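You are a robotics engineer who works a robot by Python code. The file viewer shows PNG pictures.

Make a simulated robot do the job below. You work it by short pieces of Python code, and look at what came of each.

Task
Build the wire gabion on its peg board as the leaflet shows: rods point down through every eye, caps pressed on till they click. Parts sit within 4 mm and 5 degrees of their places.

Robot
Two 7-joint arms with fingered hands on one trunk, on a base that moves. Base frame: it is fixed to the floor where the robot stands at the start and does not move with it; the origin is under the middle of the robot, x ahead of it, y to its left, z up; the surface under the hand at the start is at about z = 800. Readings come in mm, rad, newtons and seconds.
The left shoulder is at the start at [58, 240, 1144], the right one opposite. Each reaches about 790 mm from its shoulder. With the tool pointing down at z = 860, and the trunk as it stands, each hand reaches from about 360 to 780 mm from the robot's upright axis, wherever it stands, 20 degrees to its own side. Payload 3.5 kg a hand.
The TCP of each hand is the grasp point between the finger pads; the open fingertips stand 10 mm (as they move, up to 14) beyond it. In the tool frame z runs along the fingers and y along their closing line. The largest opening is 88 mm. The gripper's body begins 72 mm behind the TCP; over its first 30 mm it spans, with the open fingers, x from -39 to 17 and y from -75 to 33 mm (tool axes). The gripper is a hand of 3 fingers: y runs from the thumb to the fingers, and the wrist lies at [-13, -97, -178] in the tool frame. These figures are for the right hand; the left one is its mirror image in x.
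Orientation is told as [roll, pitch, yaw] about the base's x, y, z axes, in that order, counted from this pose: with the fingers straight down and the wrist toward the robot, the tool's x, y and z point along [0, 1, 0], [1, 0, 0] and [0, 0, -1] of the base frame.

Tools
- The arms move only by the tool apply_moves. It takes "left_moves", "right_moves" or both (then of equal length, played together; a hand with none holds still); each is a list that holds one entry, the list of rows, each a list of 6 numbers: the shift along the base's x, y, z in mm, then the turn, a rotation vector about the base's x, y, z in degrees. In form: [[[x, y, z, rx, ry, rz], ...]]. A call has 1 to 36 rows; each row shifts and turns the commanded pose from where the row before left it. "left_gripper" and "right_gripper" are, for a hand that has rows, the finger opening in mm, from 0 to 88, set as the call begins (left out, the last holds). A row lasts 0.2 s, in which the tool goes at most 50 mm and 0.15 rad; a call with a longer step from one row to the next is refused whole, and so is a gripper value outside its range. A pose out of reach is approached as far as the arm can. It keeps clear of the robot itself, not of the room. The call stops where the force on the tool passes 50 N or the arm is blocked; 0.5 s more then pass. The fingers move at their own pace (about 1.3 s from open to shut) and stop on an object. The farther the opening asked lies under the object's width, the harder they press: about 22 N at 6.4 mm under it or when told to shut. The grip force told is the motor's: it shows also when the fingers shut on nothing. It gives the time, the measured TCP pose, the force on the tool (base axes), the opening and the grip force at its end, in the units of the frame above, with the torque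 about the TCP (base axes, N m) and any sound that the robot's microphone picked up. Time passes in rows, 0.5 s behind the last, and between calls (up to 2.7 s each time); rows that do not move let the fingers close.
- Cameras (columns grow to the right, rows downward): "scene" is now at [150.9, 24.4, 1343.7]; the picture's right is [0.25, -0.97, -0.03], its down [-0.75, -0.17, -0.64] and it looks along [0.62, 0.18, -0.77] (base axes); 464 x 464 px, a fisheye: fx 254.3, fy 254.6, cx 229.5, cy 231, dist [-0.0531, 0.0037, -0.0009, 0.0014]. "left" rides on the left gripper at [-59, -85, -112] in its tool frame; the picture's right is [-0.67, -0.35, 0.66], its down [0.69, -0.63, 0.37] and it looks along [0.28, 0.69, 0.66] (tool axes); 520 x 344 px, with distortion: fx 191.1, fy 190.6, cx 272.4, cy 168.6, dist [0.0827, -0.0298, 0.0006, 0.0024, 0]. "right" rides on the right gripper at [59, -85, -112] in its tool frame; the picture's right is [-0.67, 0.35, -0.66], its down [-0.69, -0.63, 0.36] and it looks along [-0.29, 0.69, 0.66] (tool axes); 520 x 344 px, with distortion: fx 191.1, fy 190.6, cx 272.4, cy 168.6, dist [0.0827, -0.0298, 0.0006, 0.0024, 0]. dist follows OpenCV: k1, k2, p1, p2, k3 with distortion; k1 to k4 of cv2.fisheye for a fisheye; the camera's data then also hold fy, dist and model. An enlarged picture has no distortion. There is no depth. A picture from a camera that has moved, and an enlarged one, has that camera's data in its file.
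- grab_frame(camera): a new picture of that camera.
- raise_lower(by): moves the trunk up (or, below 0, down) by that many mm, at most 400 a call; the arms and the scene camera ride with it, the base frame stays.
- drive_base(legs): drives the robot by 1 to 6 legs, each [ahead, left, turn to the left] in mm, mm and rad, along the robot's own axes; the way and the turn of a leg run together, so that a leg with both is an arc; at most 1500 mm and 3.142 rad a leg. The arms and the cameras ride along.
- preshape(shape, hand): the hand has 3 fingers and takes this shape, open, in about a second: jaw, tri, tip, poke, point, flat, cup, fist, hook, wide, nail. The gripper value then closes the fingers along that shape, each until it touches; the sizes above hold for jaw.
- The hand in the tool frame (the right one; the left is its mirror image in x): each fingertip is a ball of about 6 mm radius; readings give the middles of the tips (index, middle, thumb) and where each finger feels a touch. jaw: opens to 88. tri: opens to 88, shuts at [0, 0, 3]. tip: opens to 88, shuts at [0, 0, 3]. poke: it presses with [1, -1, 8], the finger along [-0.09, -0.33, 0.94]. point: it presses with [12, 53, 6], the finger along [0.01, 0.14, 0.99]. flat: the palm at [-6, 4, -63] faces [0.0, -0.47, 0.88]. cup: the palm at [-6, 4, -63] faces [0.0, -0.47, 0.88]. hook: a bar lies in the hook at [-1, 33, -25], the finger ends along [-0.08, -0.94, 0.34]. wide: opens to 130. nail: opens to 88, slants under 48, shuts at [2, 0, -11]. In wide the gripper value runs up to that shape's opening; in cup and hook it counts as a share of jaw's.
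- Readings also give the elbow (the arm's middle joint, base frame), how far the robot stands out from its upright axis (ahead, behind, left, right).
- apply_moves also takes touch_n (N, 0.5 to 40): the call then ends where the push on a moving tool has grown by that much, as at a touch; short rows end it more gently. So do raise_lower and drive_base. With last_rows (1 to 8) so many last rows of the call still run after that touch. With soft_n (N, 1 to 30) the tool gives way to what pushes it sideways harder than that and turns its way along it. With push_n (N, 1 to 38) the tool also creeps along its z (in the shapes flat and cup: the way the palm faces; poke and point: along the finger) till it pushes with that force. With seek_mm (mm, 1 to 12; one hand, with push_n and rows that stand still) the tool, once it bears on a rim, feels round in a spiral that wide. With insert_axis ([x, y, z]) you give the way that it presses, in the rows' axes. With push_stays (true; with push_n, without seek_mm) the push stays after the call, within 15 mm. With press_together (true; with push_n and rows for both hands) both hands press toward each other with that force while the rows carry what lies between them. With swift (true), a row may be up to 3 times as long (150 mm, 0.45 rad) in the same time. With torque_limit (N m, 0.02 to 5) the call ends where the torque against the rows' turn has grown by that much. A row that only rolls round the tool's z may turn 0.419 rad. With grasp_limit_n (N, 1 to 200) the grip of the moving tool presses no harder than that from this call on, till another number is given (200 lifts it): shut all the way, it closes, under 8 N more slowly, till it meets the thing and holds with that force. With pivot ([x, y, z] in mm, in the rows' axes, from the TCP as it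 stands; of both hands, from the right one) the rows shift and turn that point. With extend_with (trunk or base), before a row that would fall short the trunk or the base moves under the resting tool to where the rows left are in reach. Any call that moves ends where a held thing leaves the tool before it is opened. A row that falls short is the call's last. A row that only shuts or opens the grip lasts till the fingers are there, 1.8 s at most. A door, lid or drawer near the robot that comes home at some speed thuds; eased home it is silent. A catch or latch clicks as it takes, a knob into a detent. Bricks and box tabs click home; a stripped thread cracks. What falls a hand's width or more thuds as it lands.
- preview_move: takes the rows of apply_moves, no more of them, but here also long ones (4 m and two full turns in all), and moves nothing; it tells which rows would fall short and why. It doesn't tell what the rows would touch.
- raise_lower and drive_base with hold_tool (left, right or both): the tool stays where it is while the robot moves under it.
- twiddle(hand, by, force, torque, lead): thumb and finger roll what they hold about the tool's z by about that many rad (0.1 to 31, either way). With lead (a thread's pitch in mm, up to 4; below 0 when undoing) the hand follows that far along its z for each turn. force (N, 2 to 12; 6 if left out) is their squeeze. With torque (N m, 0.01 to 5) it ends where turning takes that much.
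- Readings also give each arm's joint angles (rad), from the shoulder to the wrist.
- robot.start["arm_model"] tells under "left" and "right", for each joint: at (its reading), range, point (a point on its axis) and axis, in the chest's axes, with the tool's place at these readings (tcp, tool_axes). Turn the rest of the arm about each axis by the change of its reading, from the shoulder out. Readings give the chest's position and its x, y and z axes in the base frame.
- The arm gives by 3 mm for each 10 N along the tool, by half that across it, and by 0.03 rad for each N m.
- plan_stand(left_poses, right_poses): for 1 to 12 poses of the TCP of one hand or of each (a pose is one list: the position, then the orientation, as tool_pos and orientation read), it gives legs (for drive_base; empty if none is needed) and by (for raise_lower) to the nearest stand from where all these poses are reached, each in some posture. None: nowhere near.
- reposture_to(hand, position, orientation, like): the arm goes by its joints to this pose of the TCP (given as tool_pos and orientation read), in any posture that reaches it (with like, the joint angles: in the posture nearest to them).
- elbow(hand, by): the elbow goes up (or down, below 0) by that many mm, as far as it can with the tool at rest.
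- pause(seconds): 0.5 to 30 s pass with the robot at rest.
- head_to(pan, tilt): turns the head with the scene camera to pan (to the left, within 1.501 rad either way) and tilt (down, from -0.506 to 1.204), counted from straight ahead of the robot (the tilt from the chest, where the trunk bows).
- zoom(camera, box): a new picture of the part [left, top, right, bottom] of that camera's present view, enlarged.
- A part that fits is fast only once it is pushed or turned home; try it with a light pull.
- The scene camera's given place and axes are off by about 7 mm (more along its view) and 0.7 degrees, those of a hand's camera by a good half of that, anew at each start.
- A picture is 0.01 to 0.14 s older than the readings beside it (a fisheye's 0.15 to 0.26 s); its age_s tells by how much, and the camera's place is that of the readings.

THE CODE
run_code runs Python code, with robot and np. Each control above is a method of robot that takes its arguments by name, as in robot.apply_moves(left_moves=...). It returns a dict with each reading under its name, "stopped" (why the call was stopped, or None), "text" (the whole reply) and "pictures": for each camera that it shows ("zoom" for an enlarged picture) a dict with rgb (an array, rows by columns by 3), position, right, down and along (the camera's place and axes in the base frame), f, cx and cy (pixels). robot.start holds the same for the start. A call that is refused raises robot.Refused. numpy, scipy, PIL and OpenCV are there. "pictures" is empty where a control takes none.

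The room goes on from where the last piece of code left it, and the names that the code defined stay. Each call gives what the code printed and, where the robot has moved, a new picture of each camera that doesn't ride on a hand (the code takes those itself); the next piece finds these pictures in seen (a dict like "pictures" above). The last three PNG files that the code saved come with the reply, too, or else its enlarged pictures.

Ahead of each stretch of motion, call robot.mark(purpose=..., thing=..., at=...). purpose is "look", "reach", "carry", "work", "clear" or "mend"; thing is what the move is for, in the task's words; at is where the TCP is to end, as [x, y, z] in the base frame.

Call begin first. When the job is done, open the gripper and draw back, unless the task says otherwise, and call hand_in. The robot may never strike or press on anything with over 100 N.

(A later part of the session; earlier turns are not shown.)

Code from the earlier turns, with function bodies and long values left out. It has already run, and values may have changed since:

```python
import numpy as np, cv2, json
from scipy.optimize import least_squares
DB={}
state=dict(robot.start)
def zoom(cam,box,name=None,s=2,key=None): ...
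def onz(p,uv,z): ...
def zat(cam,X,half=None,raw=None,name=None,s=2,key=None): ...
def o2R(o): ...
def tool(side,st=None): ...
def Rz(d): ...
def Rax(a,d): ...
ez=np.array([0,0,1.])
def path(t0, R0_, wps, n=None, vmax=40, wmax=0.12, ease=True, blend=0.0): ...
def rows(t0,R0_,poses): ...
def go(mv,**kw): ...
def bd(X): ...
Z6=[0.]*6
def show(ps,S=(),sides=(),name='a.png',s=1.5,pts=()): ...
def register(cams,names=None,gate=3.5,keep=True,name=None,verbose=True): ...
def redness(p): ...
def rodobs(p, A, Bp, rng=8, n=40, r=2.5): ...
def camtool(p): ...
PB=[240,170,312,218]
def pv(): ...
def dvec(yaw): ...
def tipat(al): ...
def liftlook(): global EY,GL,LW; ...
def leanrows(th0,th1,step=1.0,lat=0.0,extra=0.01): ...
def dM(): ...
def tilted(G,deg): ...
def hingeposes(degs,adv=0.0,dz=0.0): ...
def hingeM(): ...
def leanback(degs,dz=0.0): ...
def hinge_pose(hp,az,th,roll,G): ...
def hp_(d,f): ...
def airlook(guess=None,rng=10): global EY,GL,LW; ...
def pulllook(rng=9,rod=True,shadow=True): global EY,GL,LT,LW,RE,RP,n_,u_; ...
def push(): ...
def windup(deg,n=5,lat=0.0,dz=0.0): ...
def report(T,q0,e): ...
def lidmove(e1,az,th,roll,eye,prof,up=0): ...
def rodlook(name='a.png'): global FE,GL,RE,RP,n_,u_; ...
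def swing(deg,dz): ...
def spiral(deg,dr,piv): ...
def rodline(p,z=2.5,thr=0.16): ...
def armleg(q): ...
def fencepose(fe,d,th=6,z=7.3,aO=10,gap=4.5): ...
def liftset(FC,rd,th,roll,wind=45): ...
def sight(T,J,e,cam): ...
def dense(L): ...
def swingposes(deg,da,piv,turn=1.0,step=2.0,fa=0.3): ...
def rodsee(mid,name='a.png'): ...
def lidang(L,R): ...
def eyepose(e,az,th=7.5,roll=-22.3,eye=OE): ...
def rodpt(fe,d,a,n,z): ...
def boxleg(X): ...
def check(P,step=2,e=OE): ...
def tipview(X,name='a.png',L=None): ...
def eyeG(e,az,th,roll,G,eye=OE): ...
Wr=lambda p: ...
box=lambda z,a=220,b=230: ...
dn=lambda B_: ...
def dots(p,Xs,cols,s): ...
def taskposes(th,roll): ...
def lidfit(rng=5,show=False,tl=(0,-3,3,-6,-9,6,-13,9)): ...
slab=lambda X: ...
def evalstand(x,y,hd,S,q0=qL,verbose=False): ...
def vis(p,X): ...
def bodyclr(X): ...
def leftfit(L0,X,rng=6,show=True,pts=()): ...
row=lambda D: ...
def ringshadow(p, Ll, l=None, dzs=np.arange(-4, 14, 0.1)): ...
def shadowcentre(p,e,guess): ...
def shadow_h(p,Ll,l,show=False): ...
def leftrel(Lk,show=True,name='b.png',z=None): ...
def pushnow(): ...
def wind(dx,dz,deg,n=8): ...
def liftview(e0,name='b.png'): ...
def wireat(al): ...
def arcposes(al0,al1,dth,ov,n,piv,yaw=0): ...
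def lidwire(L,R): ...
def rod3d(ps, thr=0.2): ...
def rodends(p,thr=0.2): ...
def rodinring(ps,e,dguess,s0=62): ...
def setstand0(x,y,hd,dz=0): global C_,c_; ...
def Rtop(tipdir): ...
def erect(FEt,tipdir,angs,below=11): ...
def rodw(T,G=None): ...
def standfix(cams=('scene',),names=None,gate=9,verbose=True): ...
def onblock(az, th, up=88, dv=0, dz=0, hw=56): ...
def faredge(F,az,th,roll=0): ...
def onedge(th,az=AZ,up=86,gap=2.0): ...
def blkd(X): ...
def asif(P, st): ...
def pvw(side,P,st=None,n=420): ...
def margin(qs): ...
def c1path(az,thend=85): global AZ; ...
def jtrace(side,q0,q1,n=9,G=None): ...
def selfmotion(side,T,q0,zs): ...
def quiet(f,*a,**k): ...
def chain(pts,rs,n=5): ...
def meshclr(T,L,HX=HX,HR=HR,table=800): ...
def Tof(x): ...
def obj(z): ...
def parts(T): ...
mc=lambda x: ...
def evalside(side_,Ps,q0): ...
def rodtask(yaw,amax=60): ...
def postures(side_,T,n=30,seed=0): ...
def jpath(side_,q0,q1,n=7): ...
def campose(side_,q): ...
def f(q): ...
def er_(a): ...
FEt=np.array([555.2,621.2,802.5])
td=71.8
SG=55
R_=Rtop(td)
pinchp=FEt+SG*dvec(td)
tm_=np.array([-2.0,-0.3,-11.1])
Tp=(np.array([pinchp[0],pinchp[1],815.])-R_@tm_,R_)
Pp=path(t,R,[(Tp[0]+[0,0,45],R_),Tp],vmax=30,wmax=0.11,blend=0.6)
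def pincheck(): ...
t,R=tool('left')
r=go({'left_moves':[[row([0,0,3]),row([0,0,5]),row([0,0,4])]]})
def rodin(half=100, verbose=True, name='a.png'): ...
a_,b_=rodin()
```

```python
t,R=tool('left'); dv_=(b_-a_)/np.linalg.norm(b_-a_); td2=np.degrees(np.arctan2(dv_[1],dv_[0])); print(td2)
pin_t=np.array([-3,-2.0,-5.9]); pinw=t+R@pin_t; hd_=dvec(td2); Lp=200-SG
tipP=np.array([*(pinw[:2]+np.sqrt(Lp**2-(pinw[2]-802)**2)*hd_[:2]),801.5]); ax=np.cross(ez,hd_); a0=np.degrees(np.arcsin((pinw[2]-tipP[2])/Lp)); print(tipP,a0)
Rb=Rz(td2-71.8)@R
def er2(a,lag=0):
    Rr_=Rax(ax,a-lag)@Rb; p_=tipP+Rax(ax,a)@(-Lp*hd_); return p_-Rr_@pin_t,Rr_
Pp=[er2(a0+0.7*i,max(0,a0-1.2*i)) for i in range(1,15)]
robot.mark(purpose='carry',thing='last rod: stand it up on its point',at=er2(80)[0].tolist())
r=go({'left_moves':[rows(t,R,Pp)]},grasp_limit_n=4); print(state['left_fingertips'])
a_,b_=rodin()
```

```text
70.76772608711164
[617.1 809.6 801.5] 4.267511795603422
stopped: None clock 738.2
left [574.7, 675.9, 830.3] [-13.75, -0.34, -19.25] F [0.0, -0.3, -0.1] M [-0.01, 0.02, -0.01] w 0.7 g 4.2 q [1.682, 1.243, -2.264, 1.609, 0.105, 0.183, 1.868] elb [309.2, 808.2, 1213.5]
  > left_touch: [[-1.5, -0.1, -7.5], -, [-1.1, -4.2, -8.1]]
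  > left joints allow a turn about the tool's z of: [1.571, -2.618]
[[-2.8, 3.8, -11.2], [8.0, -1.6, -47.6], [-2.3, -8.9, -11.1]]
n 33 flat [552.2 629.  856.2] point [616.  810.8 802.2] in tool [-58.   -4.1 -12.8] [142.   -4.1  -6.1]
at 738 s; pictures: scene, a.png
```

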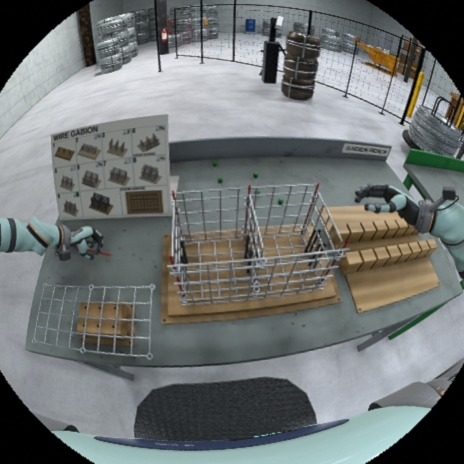

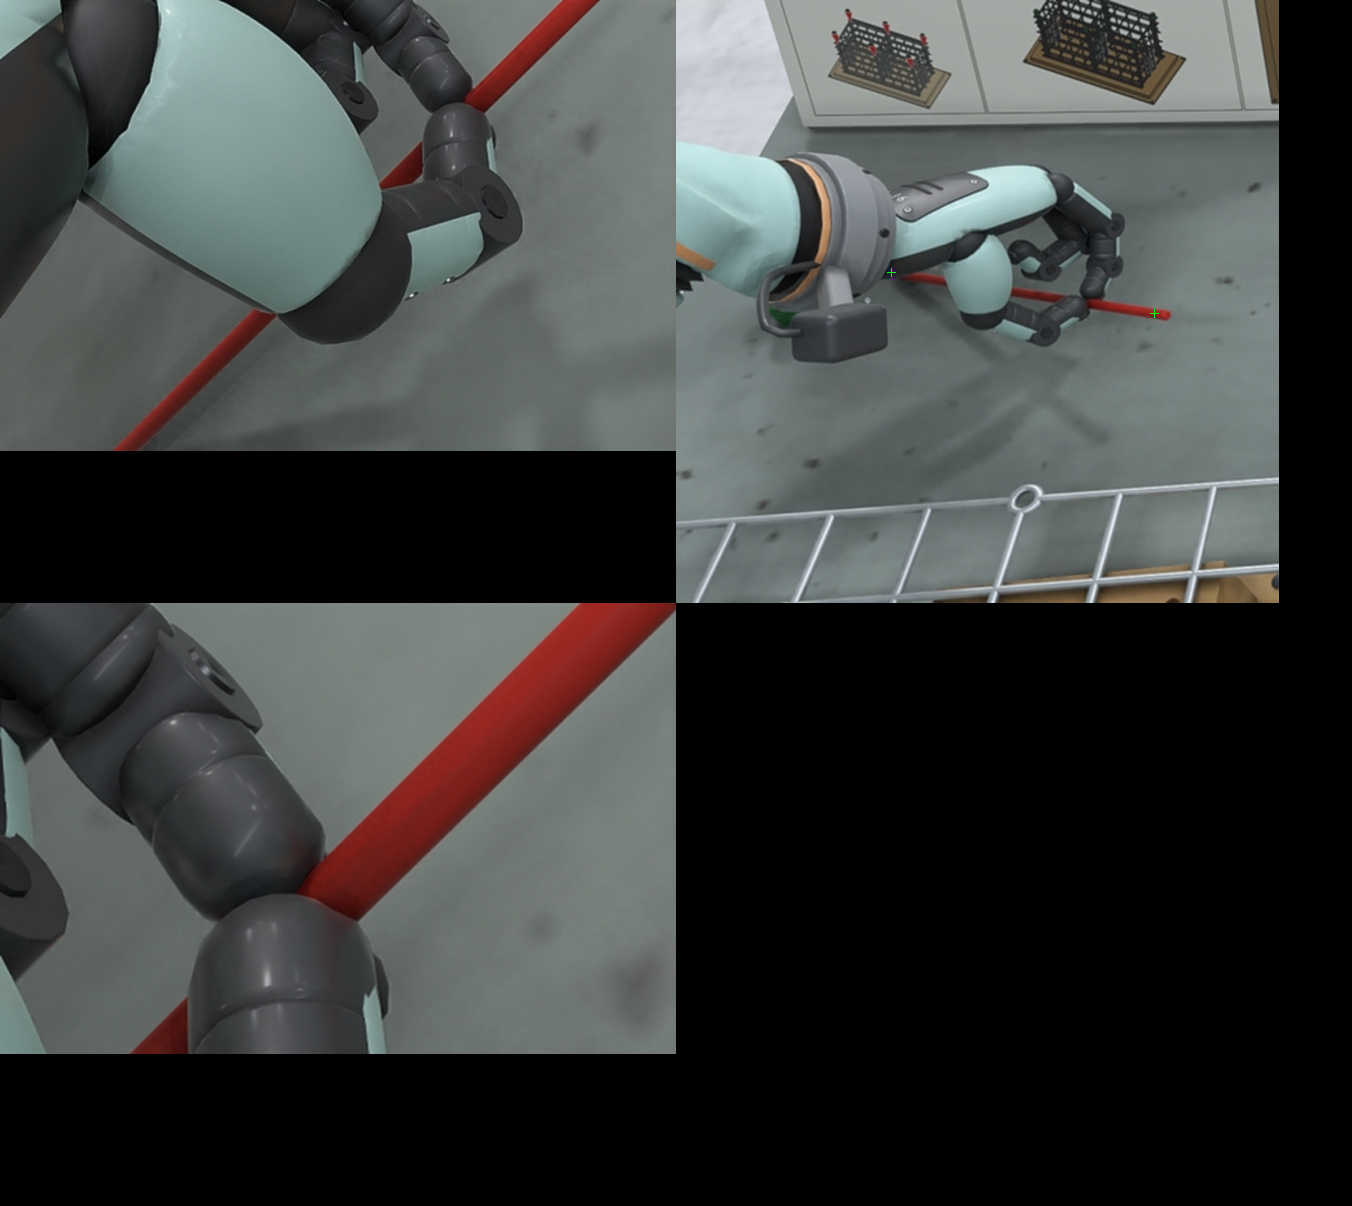

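```python
t,R=tool('left')
Pe=[er2(a) for a in np.r_[16,np.arange(19,73,3.5)]]
Tl=er2(71.5); pw=Tl[0]+Tl[1]@pin_t
def pinpose(p_,a): Rr_=Rax(ax,a)@Rb; return np.array(p_,float)-Rr_@pin_t,Rr_
Pe+=[pinpose(pw+[0,0,dz]+s_*hd_,a) for dz,s_,a in[(4,4,75),(8,5,79),(12,4,83),(17,0,87),(24,-6,89),(28,-10,89)]]
qs,s_=evalside('left',Pe,state['left_joint angles']); print(len(Pe),s_,qs[-1].round(2).tolist(),Pe[-1][0]); print(pvw('left',Pe))
```

```text
23 err 8.5 min|q6| 0.26 margins [1.31, 1.26, 0.33, 0.16, 2.48, 0.69, 1.03] maxstep 0.27 [1.12, 0.89, -1.57, 0.2, -0.36, 2.17, 1.96] [598.6 750.6 963.9]
left hand would fall short: row 16, 17, 18, 19, 20 (row 16: the arm is stretched; short by 9.0 mm and 0.052 rad; the last pose is in reach with the trunk moved by -150.0 mm; with extend_with the robot looks for a place from which the rows are in reach)
at 738 s; pictures: scene
```

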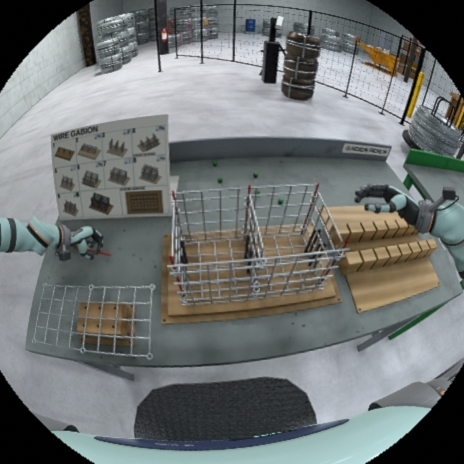

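```python
Pe=[er2(a) for a in np.r_[16,np.arange(19,44,4)]]
Tl=er2(43); pw=Tl[0]+Tl[1]@pin_t
for i,a in enumerate(np.r_[47,51,55,59,63,67,71,75,79,83,86,88,89]):
    p_=pw+min(3*(i+1),6)*hd_; p_[2]=tipP[2]+Lp*np.sin(np.radians(a))+max(0,a-58)*0.6
    Pe.append(pinpose(p_,a))
qs,s_=evalside('left',Pe,state['left_joint angles']); tx=pvw('left',Pe); print(len(Pe),s_,qs[-1].round(2).tolist(),Pe[-1][0],tx)
if 'every row' in tx:
    robot.mark(purpose='carry',thing='last rod: stand it up on its point',at=Pe[-1][0].tolist())
    r=go({'left_moves':[rows(t,R,Pe)]}); print(state['left_fingertips'])
    t,R=tool('left'); c=t+R@[40,-2,-8]; show([zat('left',c,half=100),zat('scene',c,half=40),zoom('left',PB)],[],s=1.3)
```

```text
21 err 0.1 min|q6| 0.26 margins [1.31, 1.27, 0.33, 0.48, 2.62, 0.83, 1.05] maxstep 0.12 [1.14, 0.98, -1.63, 0.52, -0.25, 2.03, 1.95] [584.1 709.  962. ] every row is in reach
stopped: stopped in row 19 (left hand): the held thing left the tool; the commanded pose is now the measured one clock 742.4
left [584.0, 712.0, 954.1] [-81.36, 0.34, -19.37] F [-0.3, 0.2, -1.2] M [-0.02, -0.01, 0.0] w 0.0 g 4.1 q [1.306, 1.035, -2.049, 0.649, 0.012, 1.955, 1.808] elb [332.7, 790.1, 1112.8]
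  > left joints allow a turn about the tool's z of: [0.175, -1.222]
  > stopped in row 19 (left hand): the held thing left the tool; the commanded pose is now the measured one
[[-3.5, 1.8, -11.9], [8.0, -1.6, -47.6], [-3.5, -7.9, -11.9]]
at 742 s; pictures: scene, a.png
```

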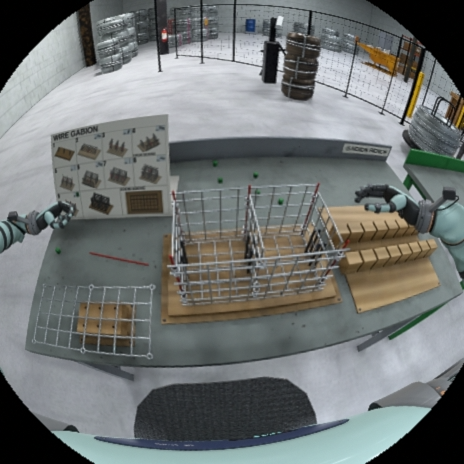

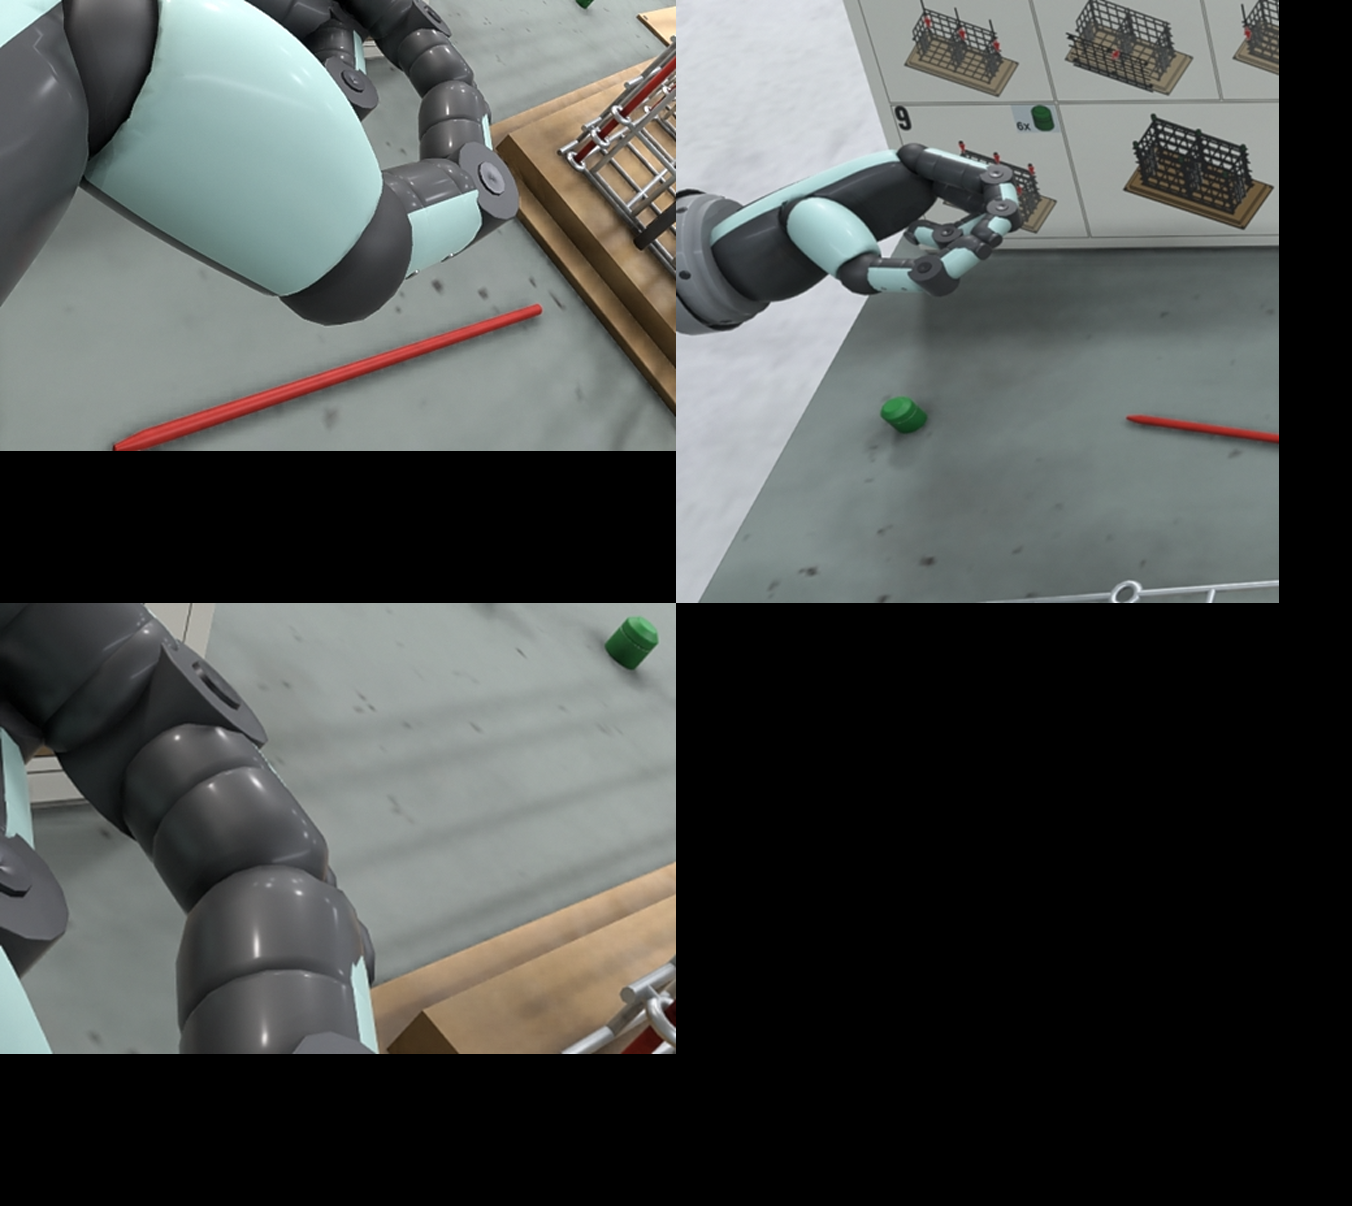

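```python
seen_=set(); rowsD=[]
for k,p_ in DB.items():
    s_=p_.get('state')
    if not s_ or s_.get('clock') in seen_: continue
    seen_.add(s_.get('clock'))
    for sd in('left','right'):
        if s_[sd+'_grip_width']<7 and s_[sd+'_grasp_force']>0.8 and s_['clock']<420:
            R_=o2R(s_[sd+'_orientation']); rowsD.append((s_['clock'],sd[0],s_[sd+'_shape'],s_[sd+'_grip_width'],s_[sd+'_grasp_force'],np.round(s_[sd+'_tool_pos']).tolist(),round(float(np.degrees(np.arcsin(-R_[2,2])))),s_[sd+'_fingertips'],s_.get(sd+'_touch')))
for x_ in sorted(rowsD,key=lambda x:x[0]):
    if x_[4]<15 or x_[2]!='jaw': print(*x_)
```

```text
4], [-8.9, 2.1, 1.8], [0.0, -5.6, 2.2]] [[4.1, -0.8, -3.8], [-7.8, 1.3, -2.4], [1.1, -4.4, -3.3]]
298.0 r jaw 0.0 6.4 [457.0, 263.0, 984.0] 90 [[5.1, 1.7, 3.4], [-8.9, 2.1, 1.8], [0.0, -5.6, 2.2]] [[4.9, -1.5, -3.7], [-8.2, 1.2, -2.2], [1.1, -3.2, -3.1]]
299.5 l nail 0.0 2.8 [375.0, 580.0, 986.0] 86 [[-3.5, 3.5, -10.5], [6.3, -3.2, -41.2], [-2.1, -6.0, -12.8]] [[-3.2, 0.7, -10.6], None, [-2.0, -1.6, -11.1]]
299.5 r jaw 0.0 7.0 [457.0, 263.0, 984.0] 90 [[5.1, 1.7, 3.4], [-8.9, 2.1, 1.8], [0.0, -5.6, 2.2]] [[4.7, -1.2, -4.7], [-8.4, 1.4, -1.7], [0.6, -4.5, -3.3]]
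301.4 r jaw 0.0 6.3 [457.0, 263.0, 984.0] 90 [[5.1, 1.7, 3.4], [-8.9, 2.1, 1.8], [0.0, -5.6, 2.2]] [[4.1, -0.3, -4.9], [-7.4, 1.3, -2.0], [1.0, -3.9, -4.0]]
302.7 l nail 1.1 4.0 [371.0, 576.0, 988.0] 86 [[-3.3, 5.6, -10.2], [7.0, -2.7, -43.5], [-1.8, -8.0, -12.1]] [[-4.2, 1.0, -11.4], None, [-3.8, -3.7, -11.1]]
302.7 r jaw 0.0 6.5 [457.0, 263.0, 984.0] 90 [[5.1, 1.7, 3.4], [-8.9, 2.1, 1.8], [0.0, -5.6, 2.2]] [[4.2, -1.3, -4.2], [-8.4, 0.4, -1.2], [1.2, -3.6, -3.0]]
303.5 l nail 1.3 3.9 [368.0, 575.0, 988.0] 86 [[-3.2, 5.1, -11.4], [7.1, -2.5, -46.0], [-1.8, -8.0, -12.1]] [[-4.6, 0.7, -11.6], None, [-3.2, -3.5, -9.5]]
303.5 r jaw 0.0 6.8 [457.0, 263.0, 984.0] 90 [[5.1, 1.7, 3.4], [-8.9, 2.1, 1.8], [0.0, -5.6, 2.2]] [[3.9, -1.3, -3.2], [-8.0, 0.7, -2.6], [0.6, -4.7, -2.7]]
304.2 l nail 1.2 4.1 [367.0, 571.0, 988.0] 86 [[-3.2, 5.1, -11.4], [7.1, -2.5, -46.0], [-2.4, -8.9, -11.2]] [[-3.3, 0.8, -10.9], None, [-3.0, -3.8, -9.9]]
304.2 r jaw 0.0 6.0 [457.0, 263.0, 984.0] 90 [[5.1, 1.7, 3.4], [-8.9, 2.1, 1.8], [0.0, -5.6, 2.2]] [[3.8, -1.4, -4.3], [-8.1, 0.7, -2.6], [0.5, -4.3, -3.1]]
306.7 l nail 0.0 3.6 [394.0, 536.0, 1119.0] 85 [[-3.4, 3.9, -10.8], [7.1, -2.5, -46.0], [-2.3, -6.7, -11.8]] [[-3.3, 0.8, -10.9], None, [-3.0, -3.8, -9.9]]
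306.7 r jaw 0.0 6.6 [456.0, 263.0, 984.0] 90 [[5.1, 1.7, 3.4], [-8.9, 2.1, 1.8], [0.0, -5.6, 2.2]] [[4.8, -0.5, -4.1], [-8.0, 1.3, -1.2], [1.5, -4.4, -2.7]]
309.5 r jaw 0.0 6.1 [456.0, 262.0, 983.0] 90 [[5.1, 1.7, 3.4], [-10.5, 1.5, 2.6], [0.0, -5.6, 2.2]] [[4.0, -0.2, -2.5], [-10.2, 3.1, -4.4], [0.7, -3.1, -3.1]]
310.4 r jaw 0.0 5.9 [456.0, 262.0, 983.0] 90 [[6.5, 0.6, 3.7], [-9.0, 2.4, 3.2], [-0.2, -4.6, 2.7]] [[4.7, 0.3, -3.4], [-7.6, 3.2, -1.8], [1.1, -2.4, -2.7]]
311.3 r jaw 0.0 6.4 [456.0, 262.0, 983.0] 90 [[6.5, 0.6, 3.7], [-9.0, 1.7, 2.3], [-0.2, -4.6, 2.7]] [[5.3, 0.0, -3.4], [-8.0, 3.5, -3.0], [0.7, -3.3, -3.0]]
312.0 r jaw 0.0 6.3 [456.0, 262.0, 983.0] 90 [[6.5, 0.6, 3.7], [-9.0, 1.7, 2.3], [-0.2, -4.6, 2.7]] [[5.2, -0.2, -2.3], [-8.9, 3.0, -2.9], [0.5, -3.3, -2.5]]
312.5 r jaw 0.0 6.7 [456.0, 262.0, 983.0] 90 [[6.5, 0.6, 3.7], [-9.0, 1.7, 2.3], [-0.2, -4.6, 2.7]] [[4.7, 0.2, -3.4], [-8.1, 2.5, -2.7], [0.7, -3.5, -3.3]]
313.8 l nail 0.1 4.6 [374.0, 619.0, 988.0] 85 [[-4.4, 1.7, -10.9], [7.2, -3.0, -40.6], [-1.9, -5.7, -11.5]] [[-3.3, 0.8, -10.9], None, [-3.0, -3.8, -9.9]]
313.8 r jaw 0.0 6.9 [456.0, 262.0, 983.0] 90 [[6.5, 0.6, 3.7], [-9.0, 1.7, 2.3], [-0.2, -4.6, 2.7]] [[4.6, 0.4, -3.0], [-8.2, 3.4, -3.0], [0.7, -2.9, -2.9]]
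318.4 r jaw 0.0 6.6 [456.0, 262.0, 983.0] 90 [[6.5, 0.6, 3.7], [-9.0, 1.7, 2.3], [-0.2, -4.6, 2.7]] [[5.0, -0.2, -3.1], [-8.0, 2.0, -3.4], [1.1, -3.1, -2.9]]
319.8 r jaw 0.0 6.8 [456.0, 263.0, 983.0] 90 [[6.5, 0.6, 3.7], [-9.0, 1.7, 2.3], [-0.2, -4.6, 2.7]] [[4.6, 0.0, -3.1], [-7.8, 1.8, -3.4], [0.7, -2.5, -2.5]]
321.3 l nail 0.0 5.4 [365.0, 653.0, 989.0] 20 [[-2.8, 2.2, -11.1], [7.0, -2.5, -42.3], [-1.2, -5.7, -11.7]] [[-3.3, 0.8, -10.9], None, [-3.0, -3.8, -9.9]]
321.3 r jaw 0.0 6.8 [456.0, 262.0, 982.0] 90 [[6.5, 0.6, 3.7], [-9.0, 1.7, 2.3], [-0.2, -4.6, 2.7]] [[5.7, -0.3, -3.1], [-7.8, 1.6, -2.5], [0.2, -2.5, -3.4]]
323.2 r jaw 0.0 6.5 [456.0, 262.0, 983.0] 90 [[6.5, 0.6, 3.7], [-9.0, 0.9, 2.9], [-0.2, -4.6, 2.7]] [[5.5, -0.5, -4.3], [-7.8, 1.7, -2.5], [1.7, -2.9, -3.4]]
324.6 r jaw 0.0 7.3 [456.0, 262.0, 983.0] 90 [[6.5, 0.6, 3.7], [-9.0, 0.9, 2.9], [-0.2, -4.6, 2.7]] [[5.0, 0.3, -3.6], [-7.5, 1.0, -2.3], [0.8, -3.1, -3.3]]
326.1 l nail 1.0 3.9 [364.0, 647.0, 989.0] 20 [[-3.4, 6.1, -9.7], [7.0, -3.2, -46.0], [-1.7, -7.5, -12.2]] [[-2.6, 1.2, -9.2], None, [-3.4, -3.1, -8.8]]
326.1 r jaw 0.0 6.2 [456.0, 262.0, 982.0] 90 [[6.5, 0.6, 3.7], [-9.4, 0.5, 1.4], [-0.2, -4.6, 2.7]] [[5.2, -0.2, -3.6], [-7.8, 1.9, -3.4], [1.2, -2.8, -3.5]]
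327.5 l nail 0.6 3.9 [361.0, 650.0, 1019.0] 20 [[-3.4, 6.1, -9.7], [6.9, -2.1, -46.2], [-2.1, -7.0, -11.0]] [[-2.9, 1.8, -9.0], None, [-2.2, -1.6, -8.4]]
327.5 r jaw 0.0 6.6 [456.0, 262.0, 982.0] 90 [[6.5, 0.6, 3.7], [-9.4, 0.5, 1.4], [-0.2, -4.6, 2.7]] [[5.4, -0.2, -3.6], [-8.2, 1.5, -3.1], [1.6, -3.3, -4.1]]
330.5 l nail 0.6 4.3 [361.0, 650.0, 1019.0] 20 [[-3.4, 6.1, -9.7], [6.9, -2.1, -46.2], [-2.1, -7.0, -11.0]] [[-1.8, 1.8, -9.5], None, [-1.4, -1.7, -9.1]]
330.5 r jaw 0.0 6.1 [456.0, 262.0, 982.0] 90 [[6.5, 0.6, 3.7], [-9.4, 0.5, 1.4], [-0.2, -4.6, 2.7]] [[4.8, 0.1, -4.0], [-8.0, 2.7, -2.7], [0.6, -3.1, -4.4]]
331.8 l nail 0.6 4.1 [361.0, 650.0, 1019.0] 20 [[-3.4, 6.1, -9.7], [6.9, -2.1, -46.2], [-2.1, -7.0, -11.0]] [[-2.8, 1.6, -8.5], None, [-2.3, -1.5, -8.8]]
331.8 r jaw 0.0 6.1 [456.0, 263.0, 983.0] 90 [[6.5, 0.6, 3.7], [-9.4, 0.5, 1.4], [-0.2, -4.6, 2.7]] [[5.7, -1.3, -3.7], [-8.0, 0.7, -1.8], [1.2, -2.8, -3.7]]
335.3 l nail 0.7 4.0 [450.0, 419.0, 1185.0] 20 [[-3.4, 6.1, -9.7], [6.9, -2.1, -46.2], [-1.9, -7.3, -11.7]] [[-1.7, 1.9, -8.2], None, [-1.8, -2.4, -8.5]]
335.3 r jaw 0.0 6.9 [456.0, 263.0, 983.0] 90 [[6.5, 0.6, 3.7], [-9.4, 0.5, 1.4], [-0.2, -4.6, 2.7]] [[4.7, -0.6, -3.0], [-7.8, 1.0, -2.4], [1.3, -3.2, -4.0]]
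337.4 l nail 0.7 3.7 [451.0, 419.0, 1161.0] 15 [[-3.4, 6.1, -9.7], [6.9, -2.1, -46.2], [-1.9, -7.3, -11.7]] [[-2.0, 1.8, -8.2], None, [-1.7, -2.3, -8.1]]
337.4 r jaw 0.0 6.3 [456.0, 263.0, 983.0] 90 [[6.5, 0.6, 3.7], [-9.4, 0.5, 1.4], [-0.2, -4.6, 2.7]] [[5.3, -0.7, -4.8], None, [0.3, -2.7, -4.0]]
338.7 l nail 0.7 3.9 [442.0, 413.0, 1156.0] 15 [[-3.4, 6.1, -9.7], [6.9, -2.1, -46.2], [-1.9, -7.3, -11.7]] [[-2.5, 1.8, -8.4], None, [-1.3, -2.1, -7.7]]
338.7 r jaw 0.0 6.8 [456.0, 263.0, 983.0] 90 [[6.5, 0.6, 3.7], [-9.4, 0.5, 1.4], [-1.0, -5.4, 2.4]] [[5.0, 0.6, -3.8], None, [0.8, -3.3, -3.5]]
342.5 l nail 0.7 3.5 [450.0, 419.0, 1090.0] 15 [[-3.4, 6.1, -9.7], [6.9, -2.1, -46.2], [-1.9, -7.3, -11.7]] [[-1.3, 1.3, -8.0], None, [-1.1, -2.2, -7.5]]
342.5 r jaw 0.0 6.0 [456.0, 263.0, 983.0] 90 [[6.5, 0.6, 3.7], [-9.4, 0.5, 1.4], [-1.0, -5.4, 2.4]] [[4.5, -0.9, -4.7], None, [0.4, -2.9, -2.7]]
347.0 l nail 0.3 2.5 [450.0, 420.0, 997.0] 15 [[-3.4, 6.1, -9.7], [6.9, -2.7, -45.6], [-2.4, -6.9, -10.5]] [[-1.6, 1.3, -7.6], [11.9, 24.0, -23.8], [-1.0, -2.2, -7.0]]
347.0 r jaw 0.0 6.6 [456.0, 263.0, 983.0] 90 [[6.5, 0.6, 3.7], [-9.4, 0.5, 1.4], [0.7, -3.7, 3.7]] [[4.9, 0.1, -4.0], None, [1.5, -2.8, -3.9]]
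347.9 r jaw 0.0 6.2 [456.0, 263.0, 983.0] 90 [[6.5, 0.6, 3.7], [-9.4, 0.5, 1.4], [0.7, -3.7, 3.7]] [[5.6, -0.2, -3.6], None, [2.6, -3.1, -4.3]]
360.4 l nail 0.3 4.0 [366.0, 610.0, 1018.0] 20 [[-3.7, 6.5, -9.9], [6.8, -3.0, -46.1], [-2.4, -7.1, -11.0]] [[-2.6, 2.3, -7.7], None, [-1.3, -3.2, -7.9]]
366.8 l nail 0.0 4.2 [463.0, 91.0, 1186.0] 20 [[-3.6, 5.0, -9.8], [6.8, -3.0, -46.1], [-2.2, -6.7, -11.9]] [[-2.3, 1.8, -6.9], None, [-1.4, -1.6, -7.1]]
368.6 l nail 0.0 4.1 [477.0, 102.0, 1184.0] 5 [[-3.0, 6.2, -10.3], [6.8, -3.0, -46.1], [-1.4, -5.4, -12.2]] [[-2.7, 1.8, -6.1], None, [-0.8, -2.3, -7.2]]
370.7 l nail 0.0 4.0 [470.0, 103.0, 1158.0] 3 [[-3.3, 4.7, -9.8], [6.8, -3.0, -46.1], [-2.1, -7.4, -12.4]] [[-2.0, 1.6, -7.4], None, [-1.1, -1.8, -7.2]]
371.8 l nail 0.0 3.8 [469.0, 94.0, 1160.0] 3 [[-3.3, 4.7, -9.8], [6.8, -3.0, -46.1], [-2.1, -7.4, -12.4]] [[-2.7, 1.8, -7.4], None, [-2.1, -1.4, -6.5]]
376.6 l nail 0.0 3.9 [477.0, 101.0, 1071.0] 0 [[-3.3, 4.7, -9.8], [6.8, -3.0, -46.1], [-2.1, -7.4, -12.4]] [[-1.8, 2.5, -6.9], None, [-2.4, -1.5, -7.0]]
381.0 l nail 0.0 4.5 [478.0, 101.0, 1001.0] 17 [[-2.9, 6.6, -10.2], [6.8, -3.0, -46.1], [-2.1, -7.4, -12.4]] [[0.0, 1.2, -6.6], None, [-0.7, -3.4, -7.2]]
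at 742 s; pictures: none, as the robot has not moved
```

```python
register(['scene','left'],verbose=False)
pl=zat('left',[585,630,802],half=95); ps_=zat('scene',[585,630,802],half=36)
def rodline2(p,z=802.5,box=(470,720,500,860),thr=0.16):
    m=redness(p)>thr; yy,xx=np.nonzero(m); X=onz(p,np.c_[xx,yy].astype(float),z); X=X[(X[:,0]>box[0])&(X[:,0]<box[1])&(X[:,1]>box[2])&(X[:,1]<box[3])]; c=X.mean(0); u=np.linalg.svd(X-c,full_matrices=False)[2][0]
    for _ in range(4):
        dd=np.abs((X-c)@np.cross(ez,u)); k=dd<max(4,np.percentile(dd,70)); c=X[k].mean(0); u=np.linalg.svd(X[k]-c,full_matrices=False)[2][0]
    u*=np.sign(u[1]); s_=(X[k]-c)@u; return c+u*s_.min(),c+u*s_.max(),u
for p_ in(pl,ps_):
    a_,b_,u_=rodline2(p_); print(a_,b_,np.degrees(np.arctan2(u_[1],u_[0])),np.linalg.norm(b_-a_),bd(a_))
show([pl,ps_],[],s=1.3)
```

```text
[557.6 533.  802.5] [592.8 731.2 802.5] 79.90892415166698 201.38465842688726 [ 33.  257.8 -17. ]
[558.2 532.7 802.5] [592.1 729.2 802.5] 80.1997852993626 199.34848230709036 [ 33.6 257.5 -17. ]
at 742 s; pictures: a.png
```

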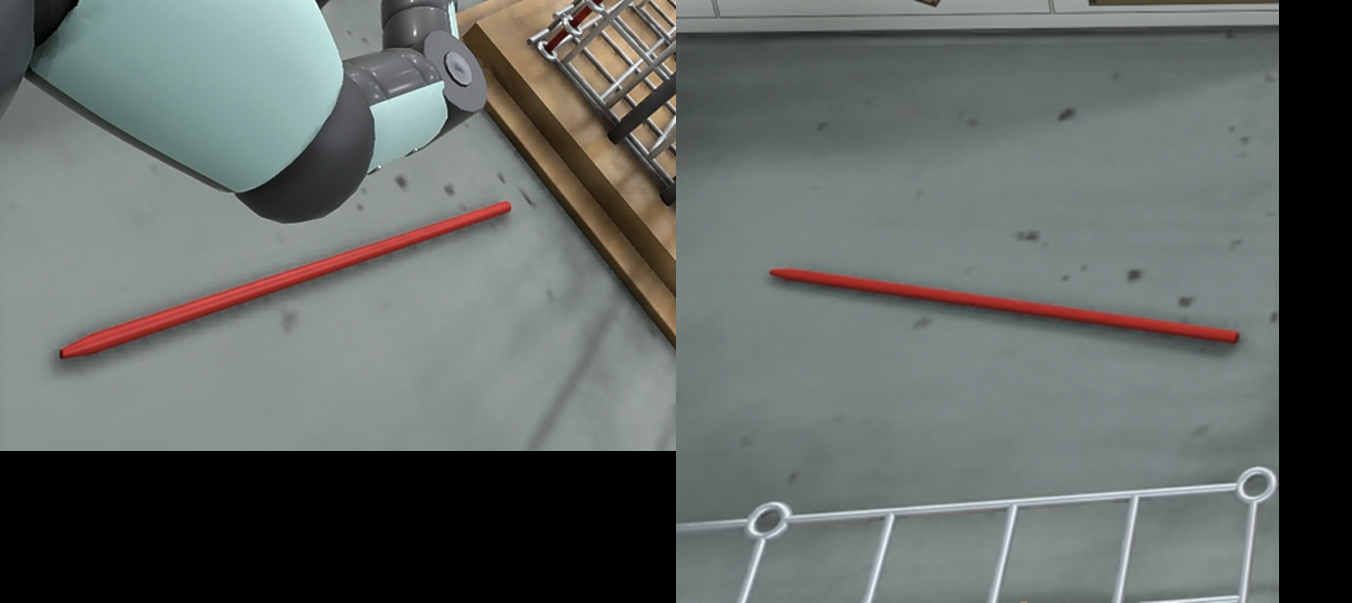

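```python
FEt=np.array([557.9,532.9,802.5]); td=80.05; SG=94
R_=Rtop(td); pinchp=FEt+SG*dvec(td); tm_=np.array([-2.6,-0.3,-11.0])
Tp=(np.array([pinchp[0],pinchp[1],813.])-R_@tm_,R_)
t,R=tool('left'); Pp=path(t,R,[(Tp[0]+[0,5,50],Rax(np.cross(ez,dvec(td)),8)@R_),Tp],vmax=30,wmax=0.125,blend=0.6); tx=pvw('left',Pp); print(len(Pp),tx)
def pincheck():
    register(['scene','left'],verbose=False)
    pl=zat('left',pinchp-20*dvec(td),half=110); ps_=zat('scene',pinchp-35*dvec(td),half=24); tc,Rc=camtool(pl); t,R=tool('left'); tt=np.array(state['left_fingertips']); m=(tt[0]+tt[2])/2
    for p_ in(pl,ps_):
        a_,b_,u_=rodline2(p_); print(p_['cam'],'end',a_,'az %.1f'%np.degrees(np.arctan2(u_[1],u_[0])),'rel cam-tool',(Rc.T@(a_+SG*u_-tc)-m).round(1),'rel reading',(R.T@(a_+SG*u_-t)-m).round(1))
    print(tt.tolist(),tc-t); show([pl,ps_],[],sides=['left'],s=1.4)
if 'every row' in tx:
    robot.mark(purpose='mend',thing='last rod: pinch it again',at=Tp[0].tolist())
    r=go({'left_moves':[rows(t,R,Pp)+[Z6]]},left_gripper=17); pincheck()
```

```text
13 every row is in reach
stopped: None clock 745.7
left [575.6, 625.9, 802.5] [-0.4, 0.06, -9.85] F [-0.2, -0.2, -0.4] M [0.02, 0.01, -0.01] w 17.2 g 0.1 q [1.747, 1.051, -2.323, 1.808, 0.377, -0.478, 2.091] elb [352.9, 765.6, 1218.3]
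  > left joints allow a turn about the tool's z of: [5.76, -1.92]
left end [558.1 538.2 802.5] az 79.7 rel cam-tool [ 5.7 -1.3 10.4] rel reading [ 6.4 -1.9 10.9]
scene end [556.9 531.7 802.5] az 79.8 rel cam-tool [-0.9 -1.4 10.4] rel reading [-0.2 -2.1 10.9]
[[-2.1, 15.4, -10.3], [7.3, -3.0, -40.1], [-1.6, -14.6, -11.5]] [-0.5  0.8 -0.5]
at 746 s; pictures: scene, a.png
```

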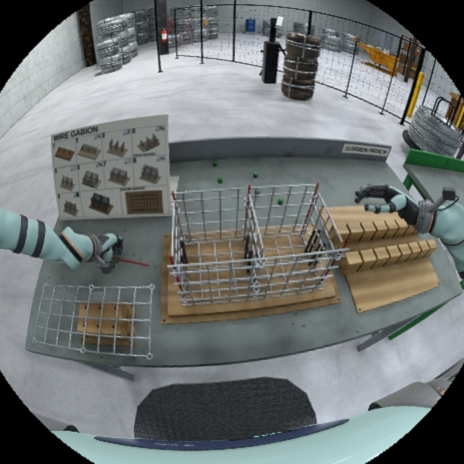

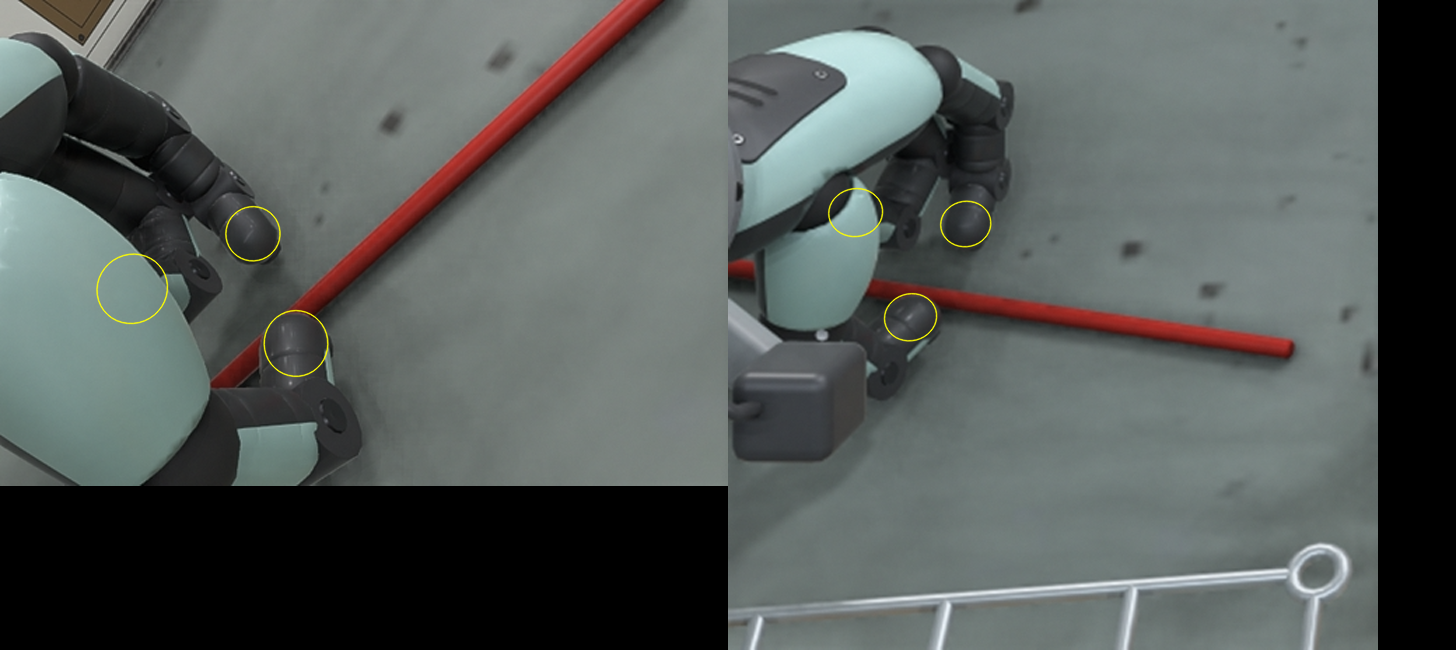

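```python
t,R=tool('left')
r=go({'left_moves':[[row(R@[0,-1.6,0]+[0,0,-4.5])]+[Z6]*6]},push_n=1)
pincheck()
```

```text
stopped: None clock 747.6
left [572.7, 625.5, 795.8] [-0.4, 0.06, -9.85] F [0.4, 0.1, 0.5] M [0.03, -0.01, -0.02] w 17.7 g 0.1 q [1.719, 1.051, -2.306, 1.803, 0.361, -0.487, 2.096] elb [353.6, 770.6, 1210.6]
  > left_mean force: [0.1, -0.08, 0.04]
  > left_touch: [[-5.2, 11.4, -3.6], -, -]
  > right_mean force: [0.19, -0.1, 0.06]
  > left joints allow a turn about the tool's z of: [5.76, -1.92]
left end [558.5 540.  802.5] az 79.8 rel cam-tool [7.6 1.4 4.5] rel reading [9.1 0.8 4.1]
scene end [556.9 531.6 802.5] az 79.8 rel cam-tool [-1.   1.3  4.6] rel reading [0.5 0.6 4.2]
[[-2.1, 15.4, -10.3], [7.3, -3.0, -40.1], [-1.6, -14.6, -11.5]] [-0.4  1.6  0.4]
at 748 s; pictures: scene, a.png
```

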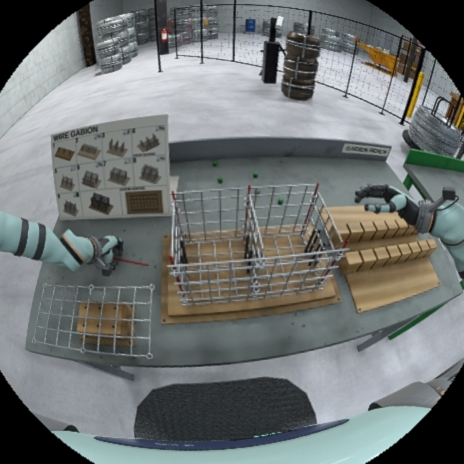

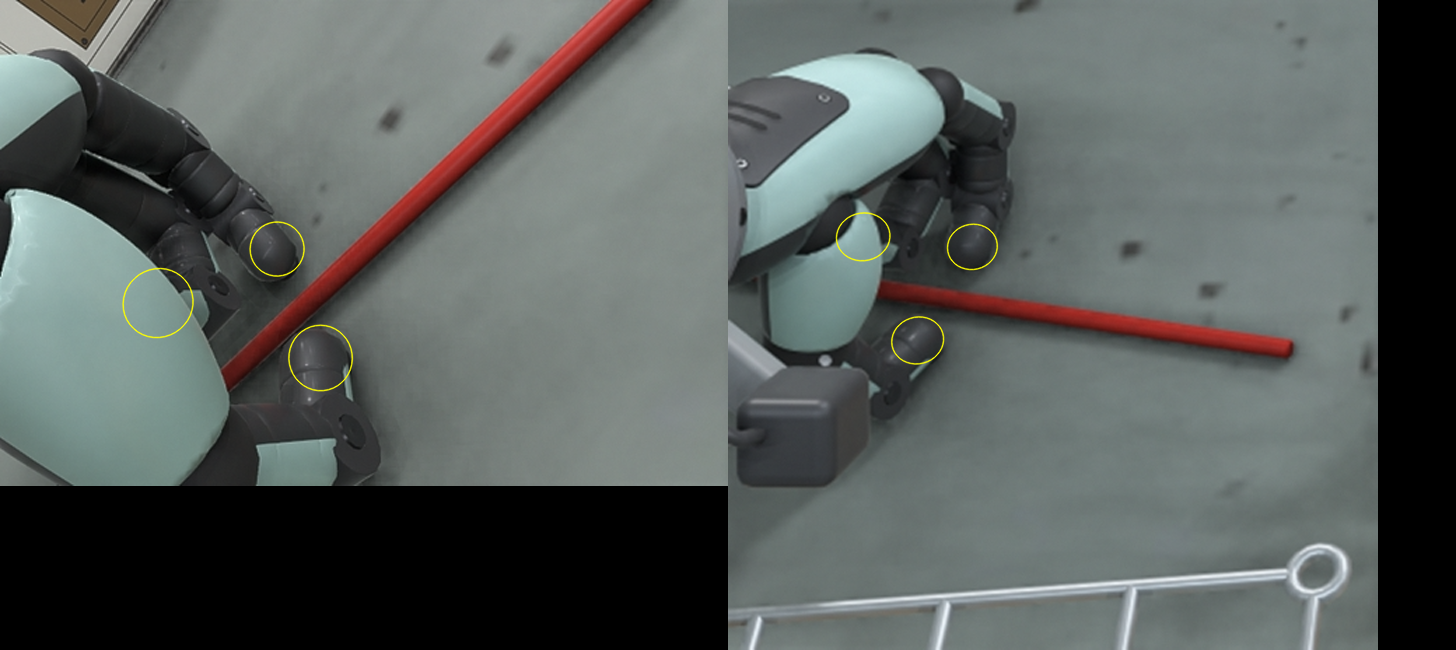

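```python
r=go({'left_moves':[[Z6]*4]},left_gripper=4.5,grasp_limit_n=3.5); print(state['left_fingertips'])
zc=zoom('left',PB); zs_=zat('scene',pinchp,half=12); show([zc,zs_],[],s=1.4)
```

```text
stopped: stopped in row 2 (left hand): the held thing left the tool; the commanded pose is now the measured one clock 749.1
left [572.4, 625.9, 795.6] [-0.4, 0.06, -9.85] F [-0.3, 0.2, 0.5] M [-0.01, -0.01, -0.03] w 4.1 g 0.0 q [1.717, 1.052, -2.306, 1.801, 0.36, -0.485, 2.096] elb [352.2, 771.9, 1210.4]
  > left_mean force: [0.25, 0.0, 0.79]
  > left_touch: [-, -, [0.5, -2.8, -6.0]]
  > right_mean force: [0.03, 0.19, -0.2]
  > left joints allow a turn about the tool's z of: [5.76, -1.92]
  > stopped in row 2 (left hand): the held thing left the tool; the commanded pose is now the measured one
[[-3.0, 8.1, -10.7], [6.2, -2.9, -39.9], [-1.2, -9.3, -11.0]]
at 749 s; pictures: scene, a.png
```

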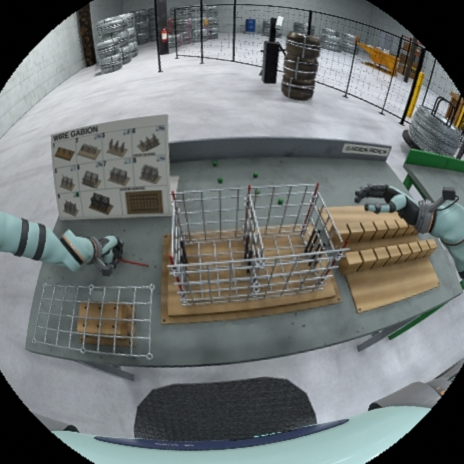

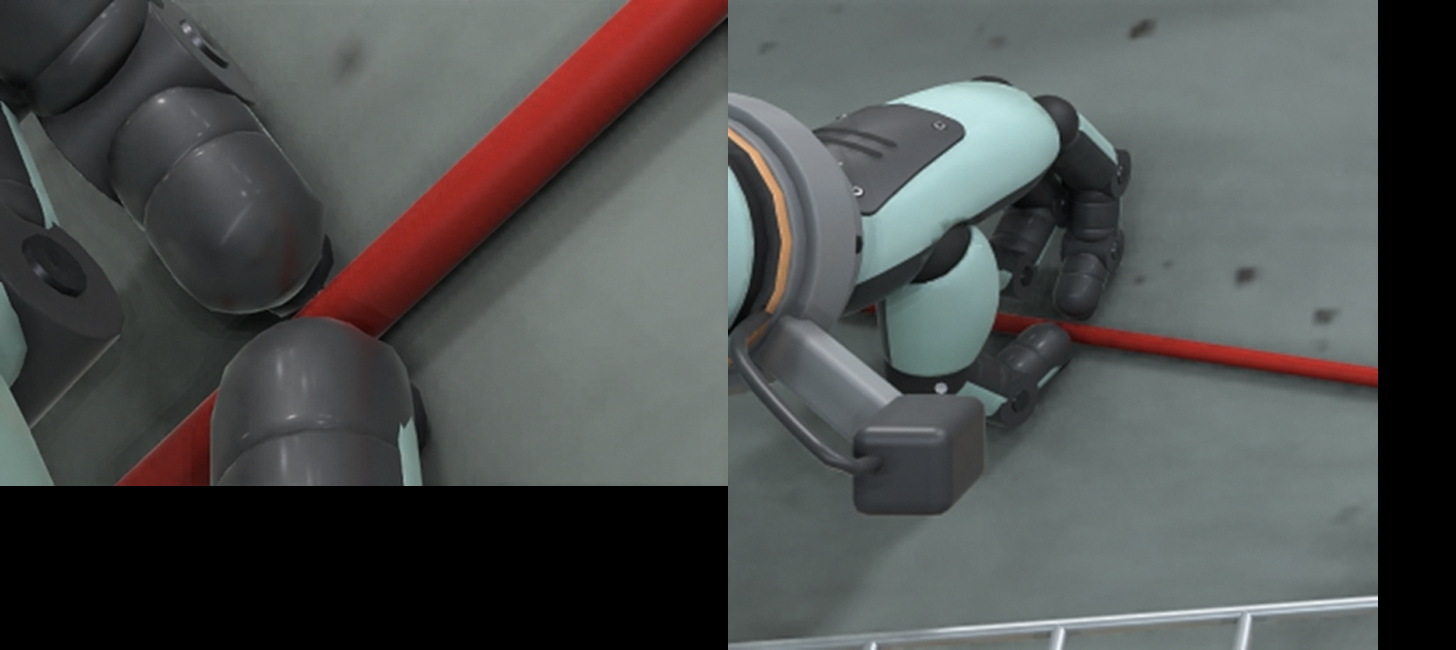

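```python
r=go({'left_moves':[[Z6]*2]},left_gripper=0.8,grasp_limit_n=3.5); print(state['left_fingertips'])
zc=zoom('left',PB); zs_=zat('scene',pinchp,half=12); show([zc,zs_],[],s=1.4)
```

```text
stopped: None clock 750.0
left [572.7, 625.9, 795.5] [-0.4, 0.06, -9.85] F [-0.4, 0.3, 0.9] M [0.01, 0.01, 0.01] w 1.1 g 3.9 q [1.717, 1.052, -2.306, 1.801, 0.36, -0.485, 2.096] elb [352.2, 771.9, 1210.4]
  > left_mean force: [0.36, 0.25, 1.27]
  > left_touch: [[-0.8, 2.0, -7.0], -, [-1.6, -2.3, -7.9]]
  > right_mean force: [-0.09, 0.0, 0.2]
  > left joints allow a turn about the tool's z of: [5.76, -1.92]
[[-3.4, 6.0, -9.5], [7.3, -3.1, -42.3], [-2.6, -6.9, -12.3]]
at 750 s; pictures: scene, a.png
```

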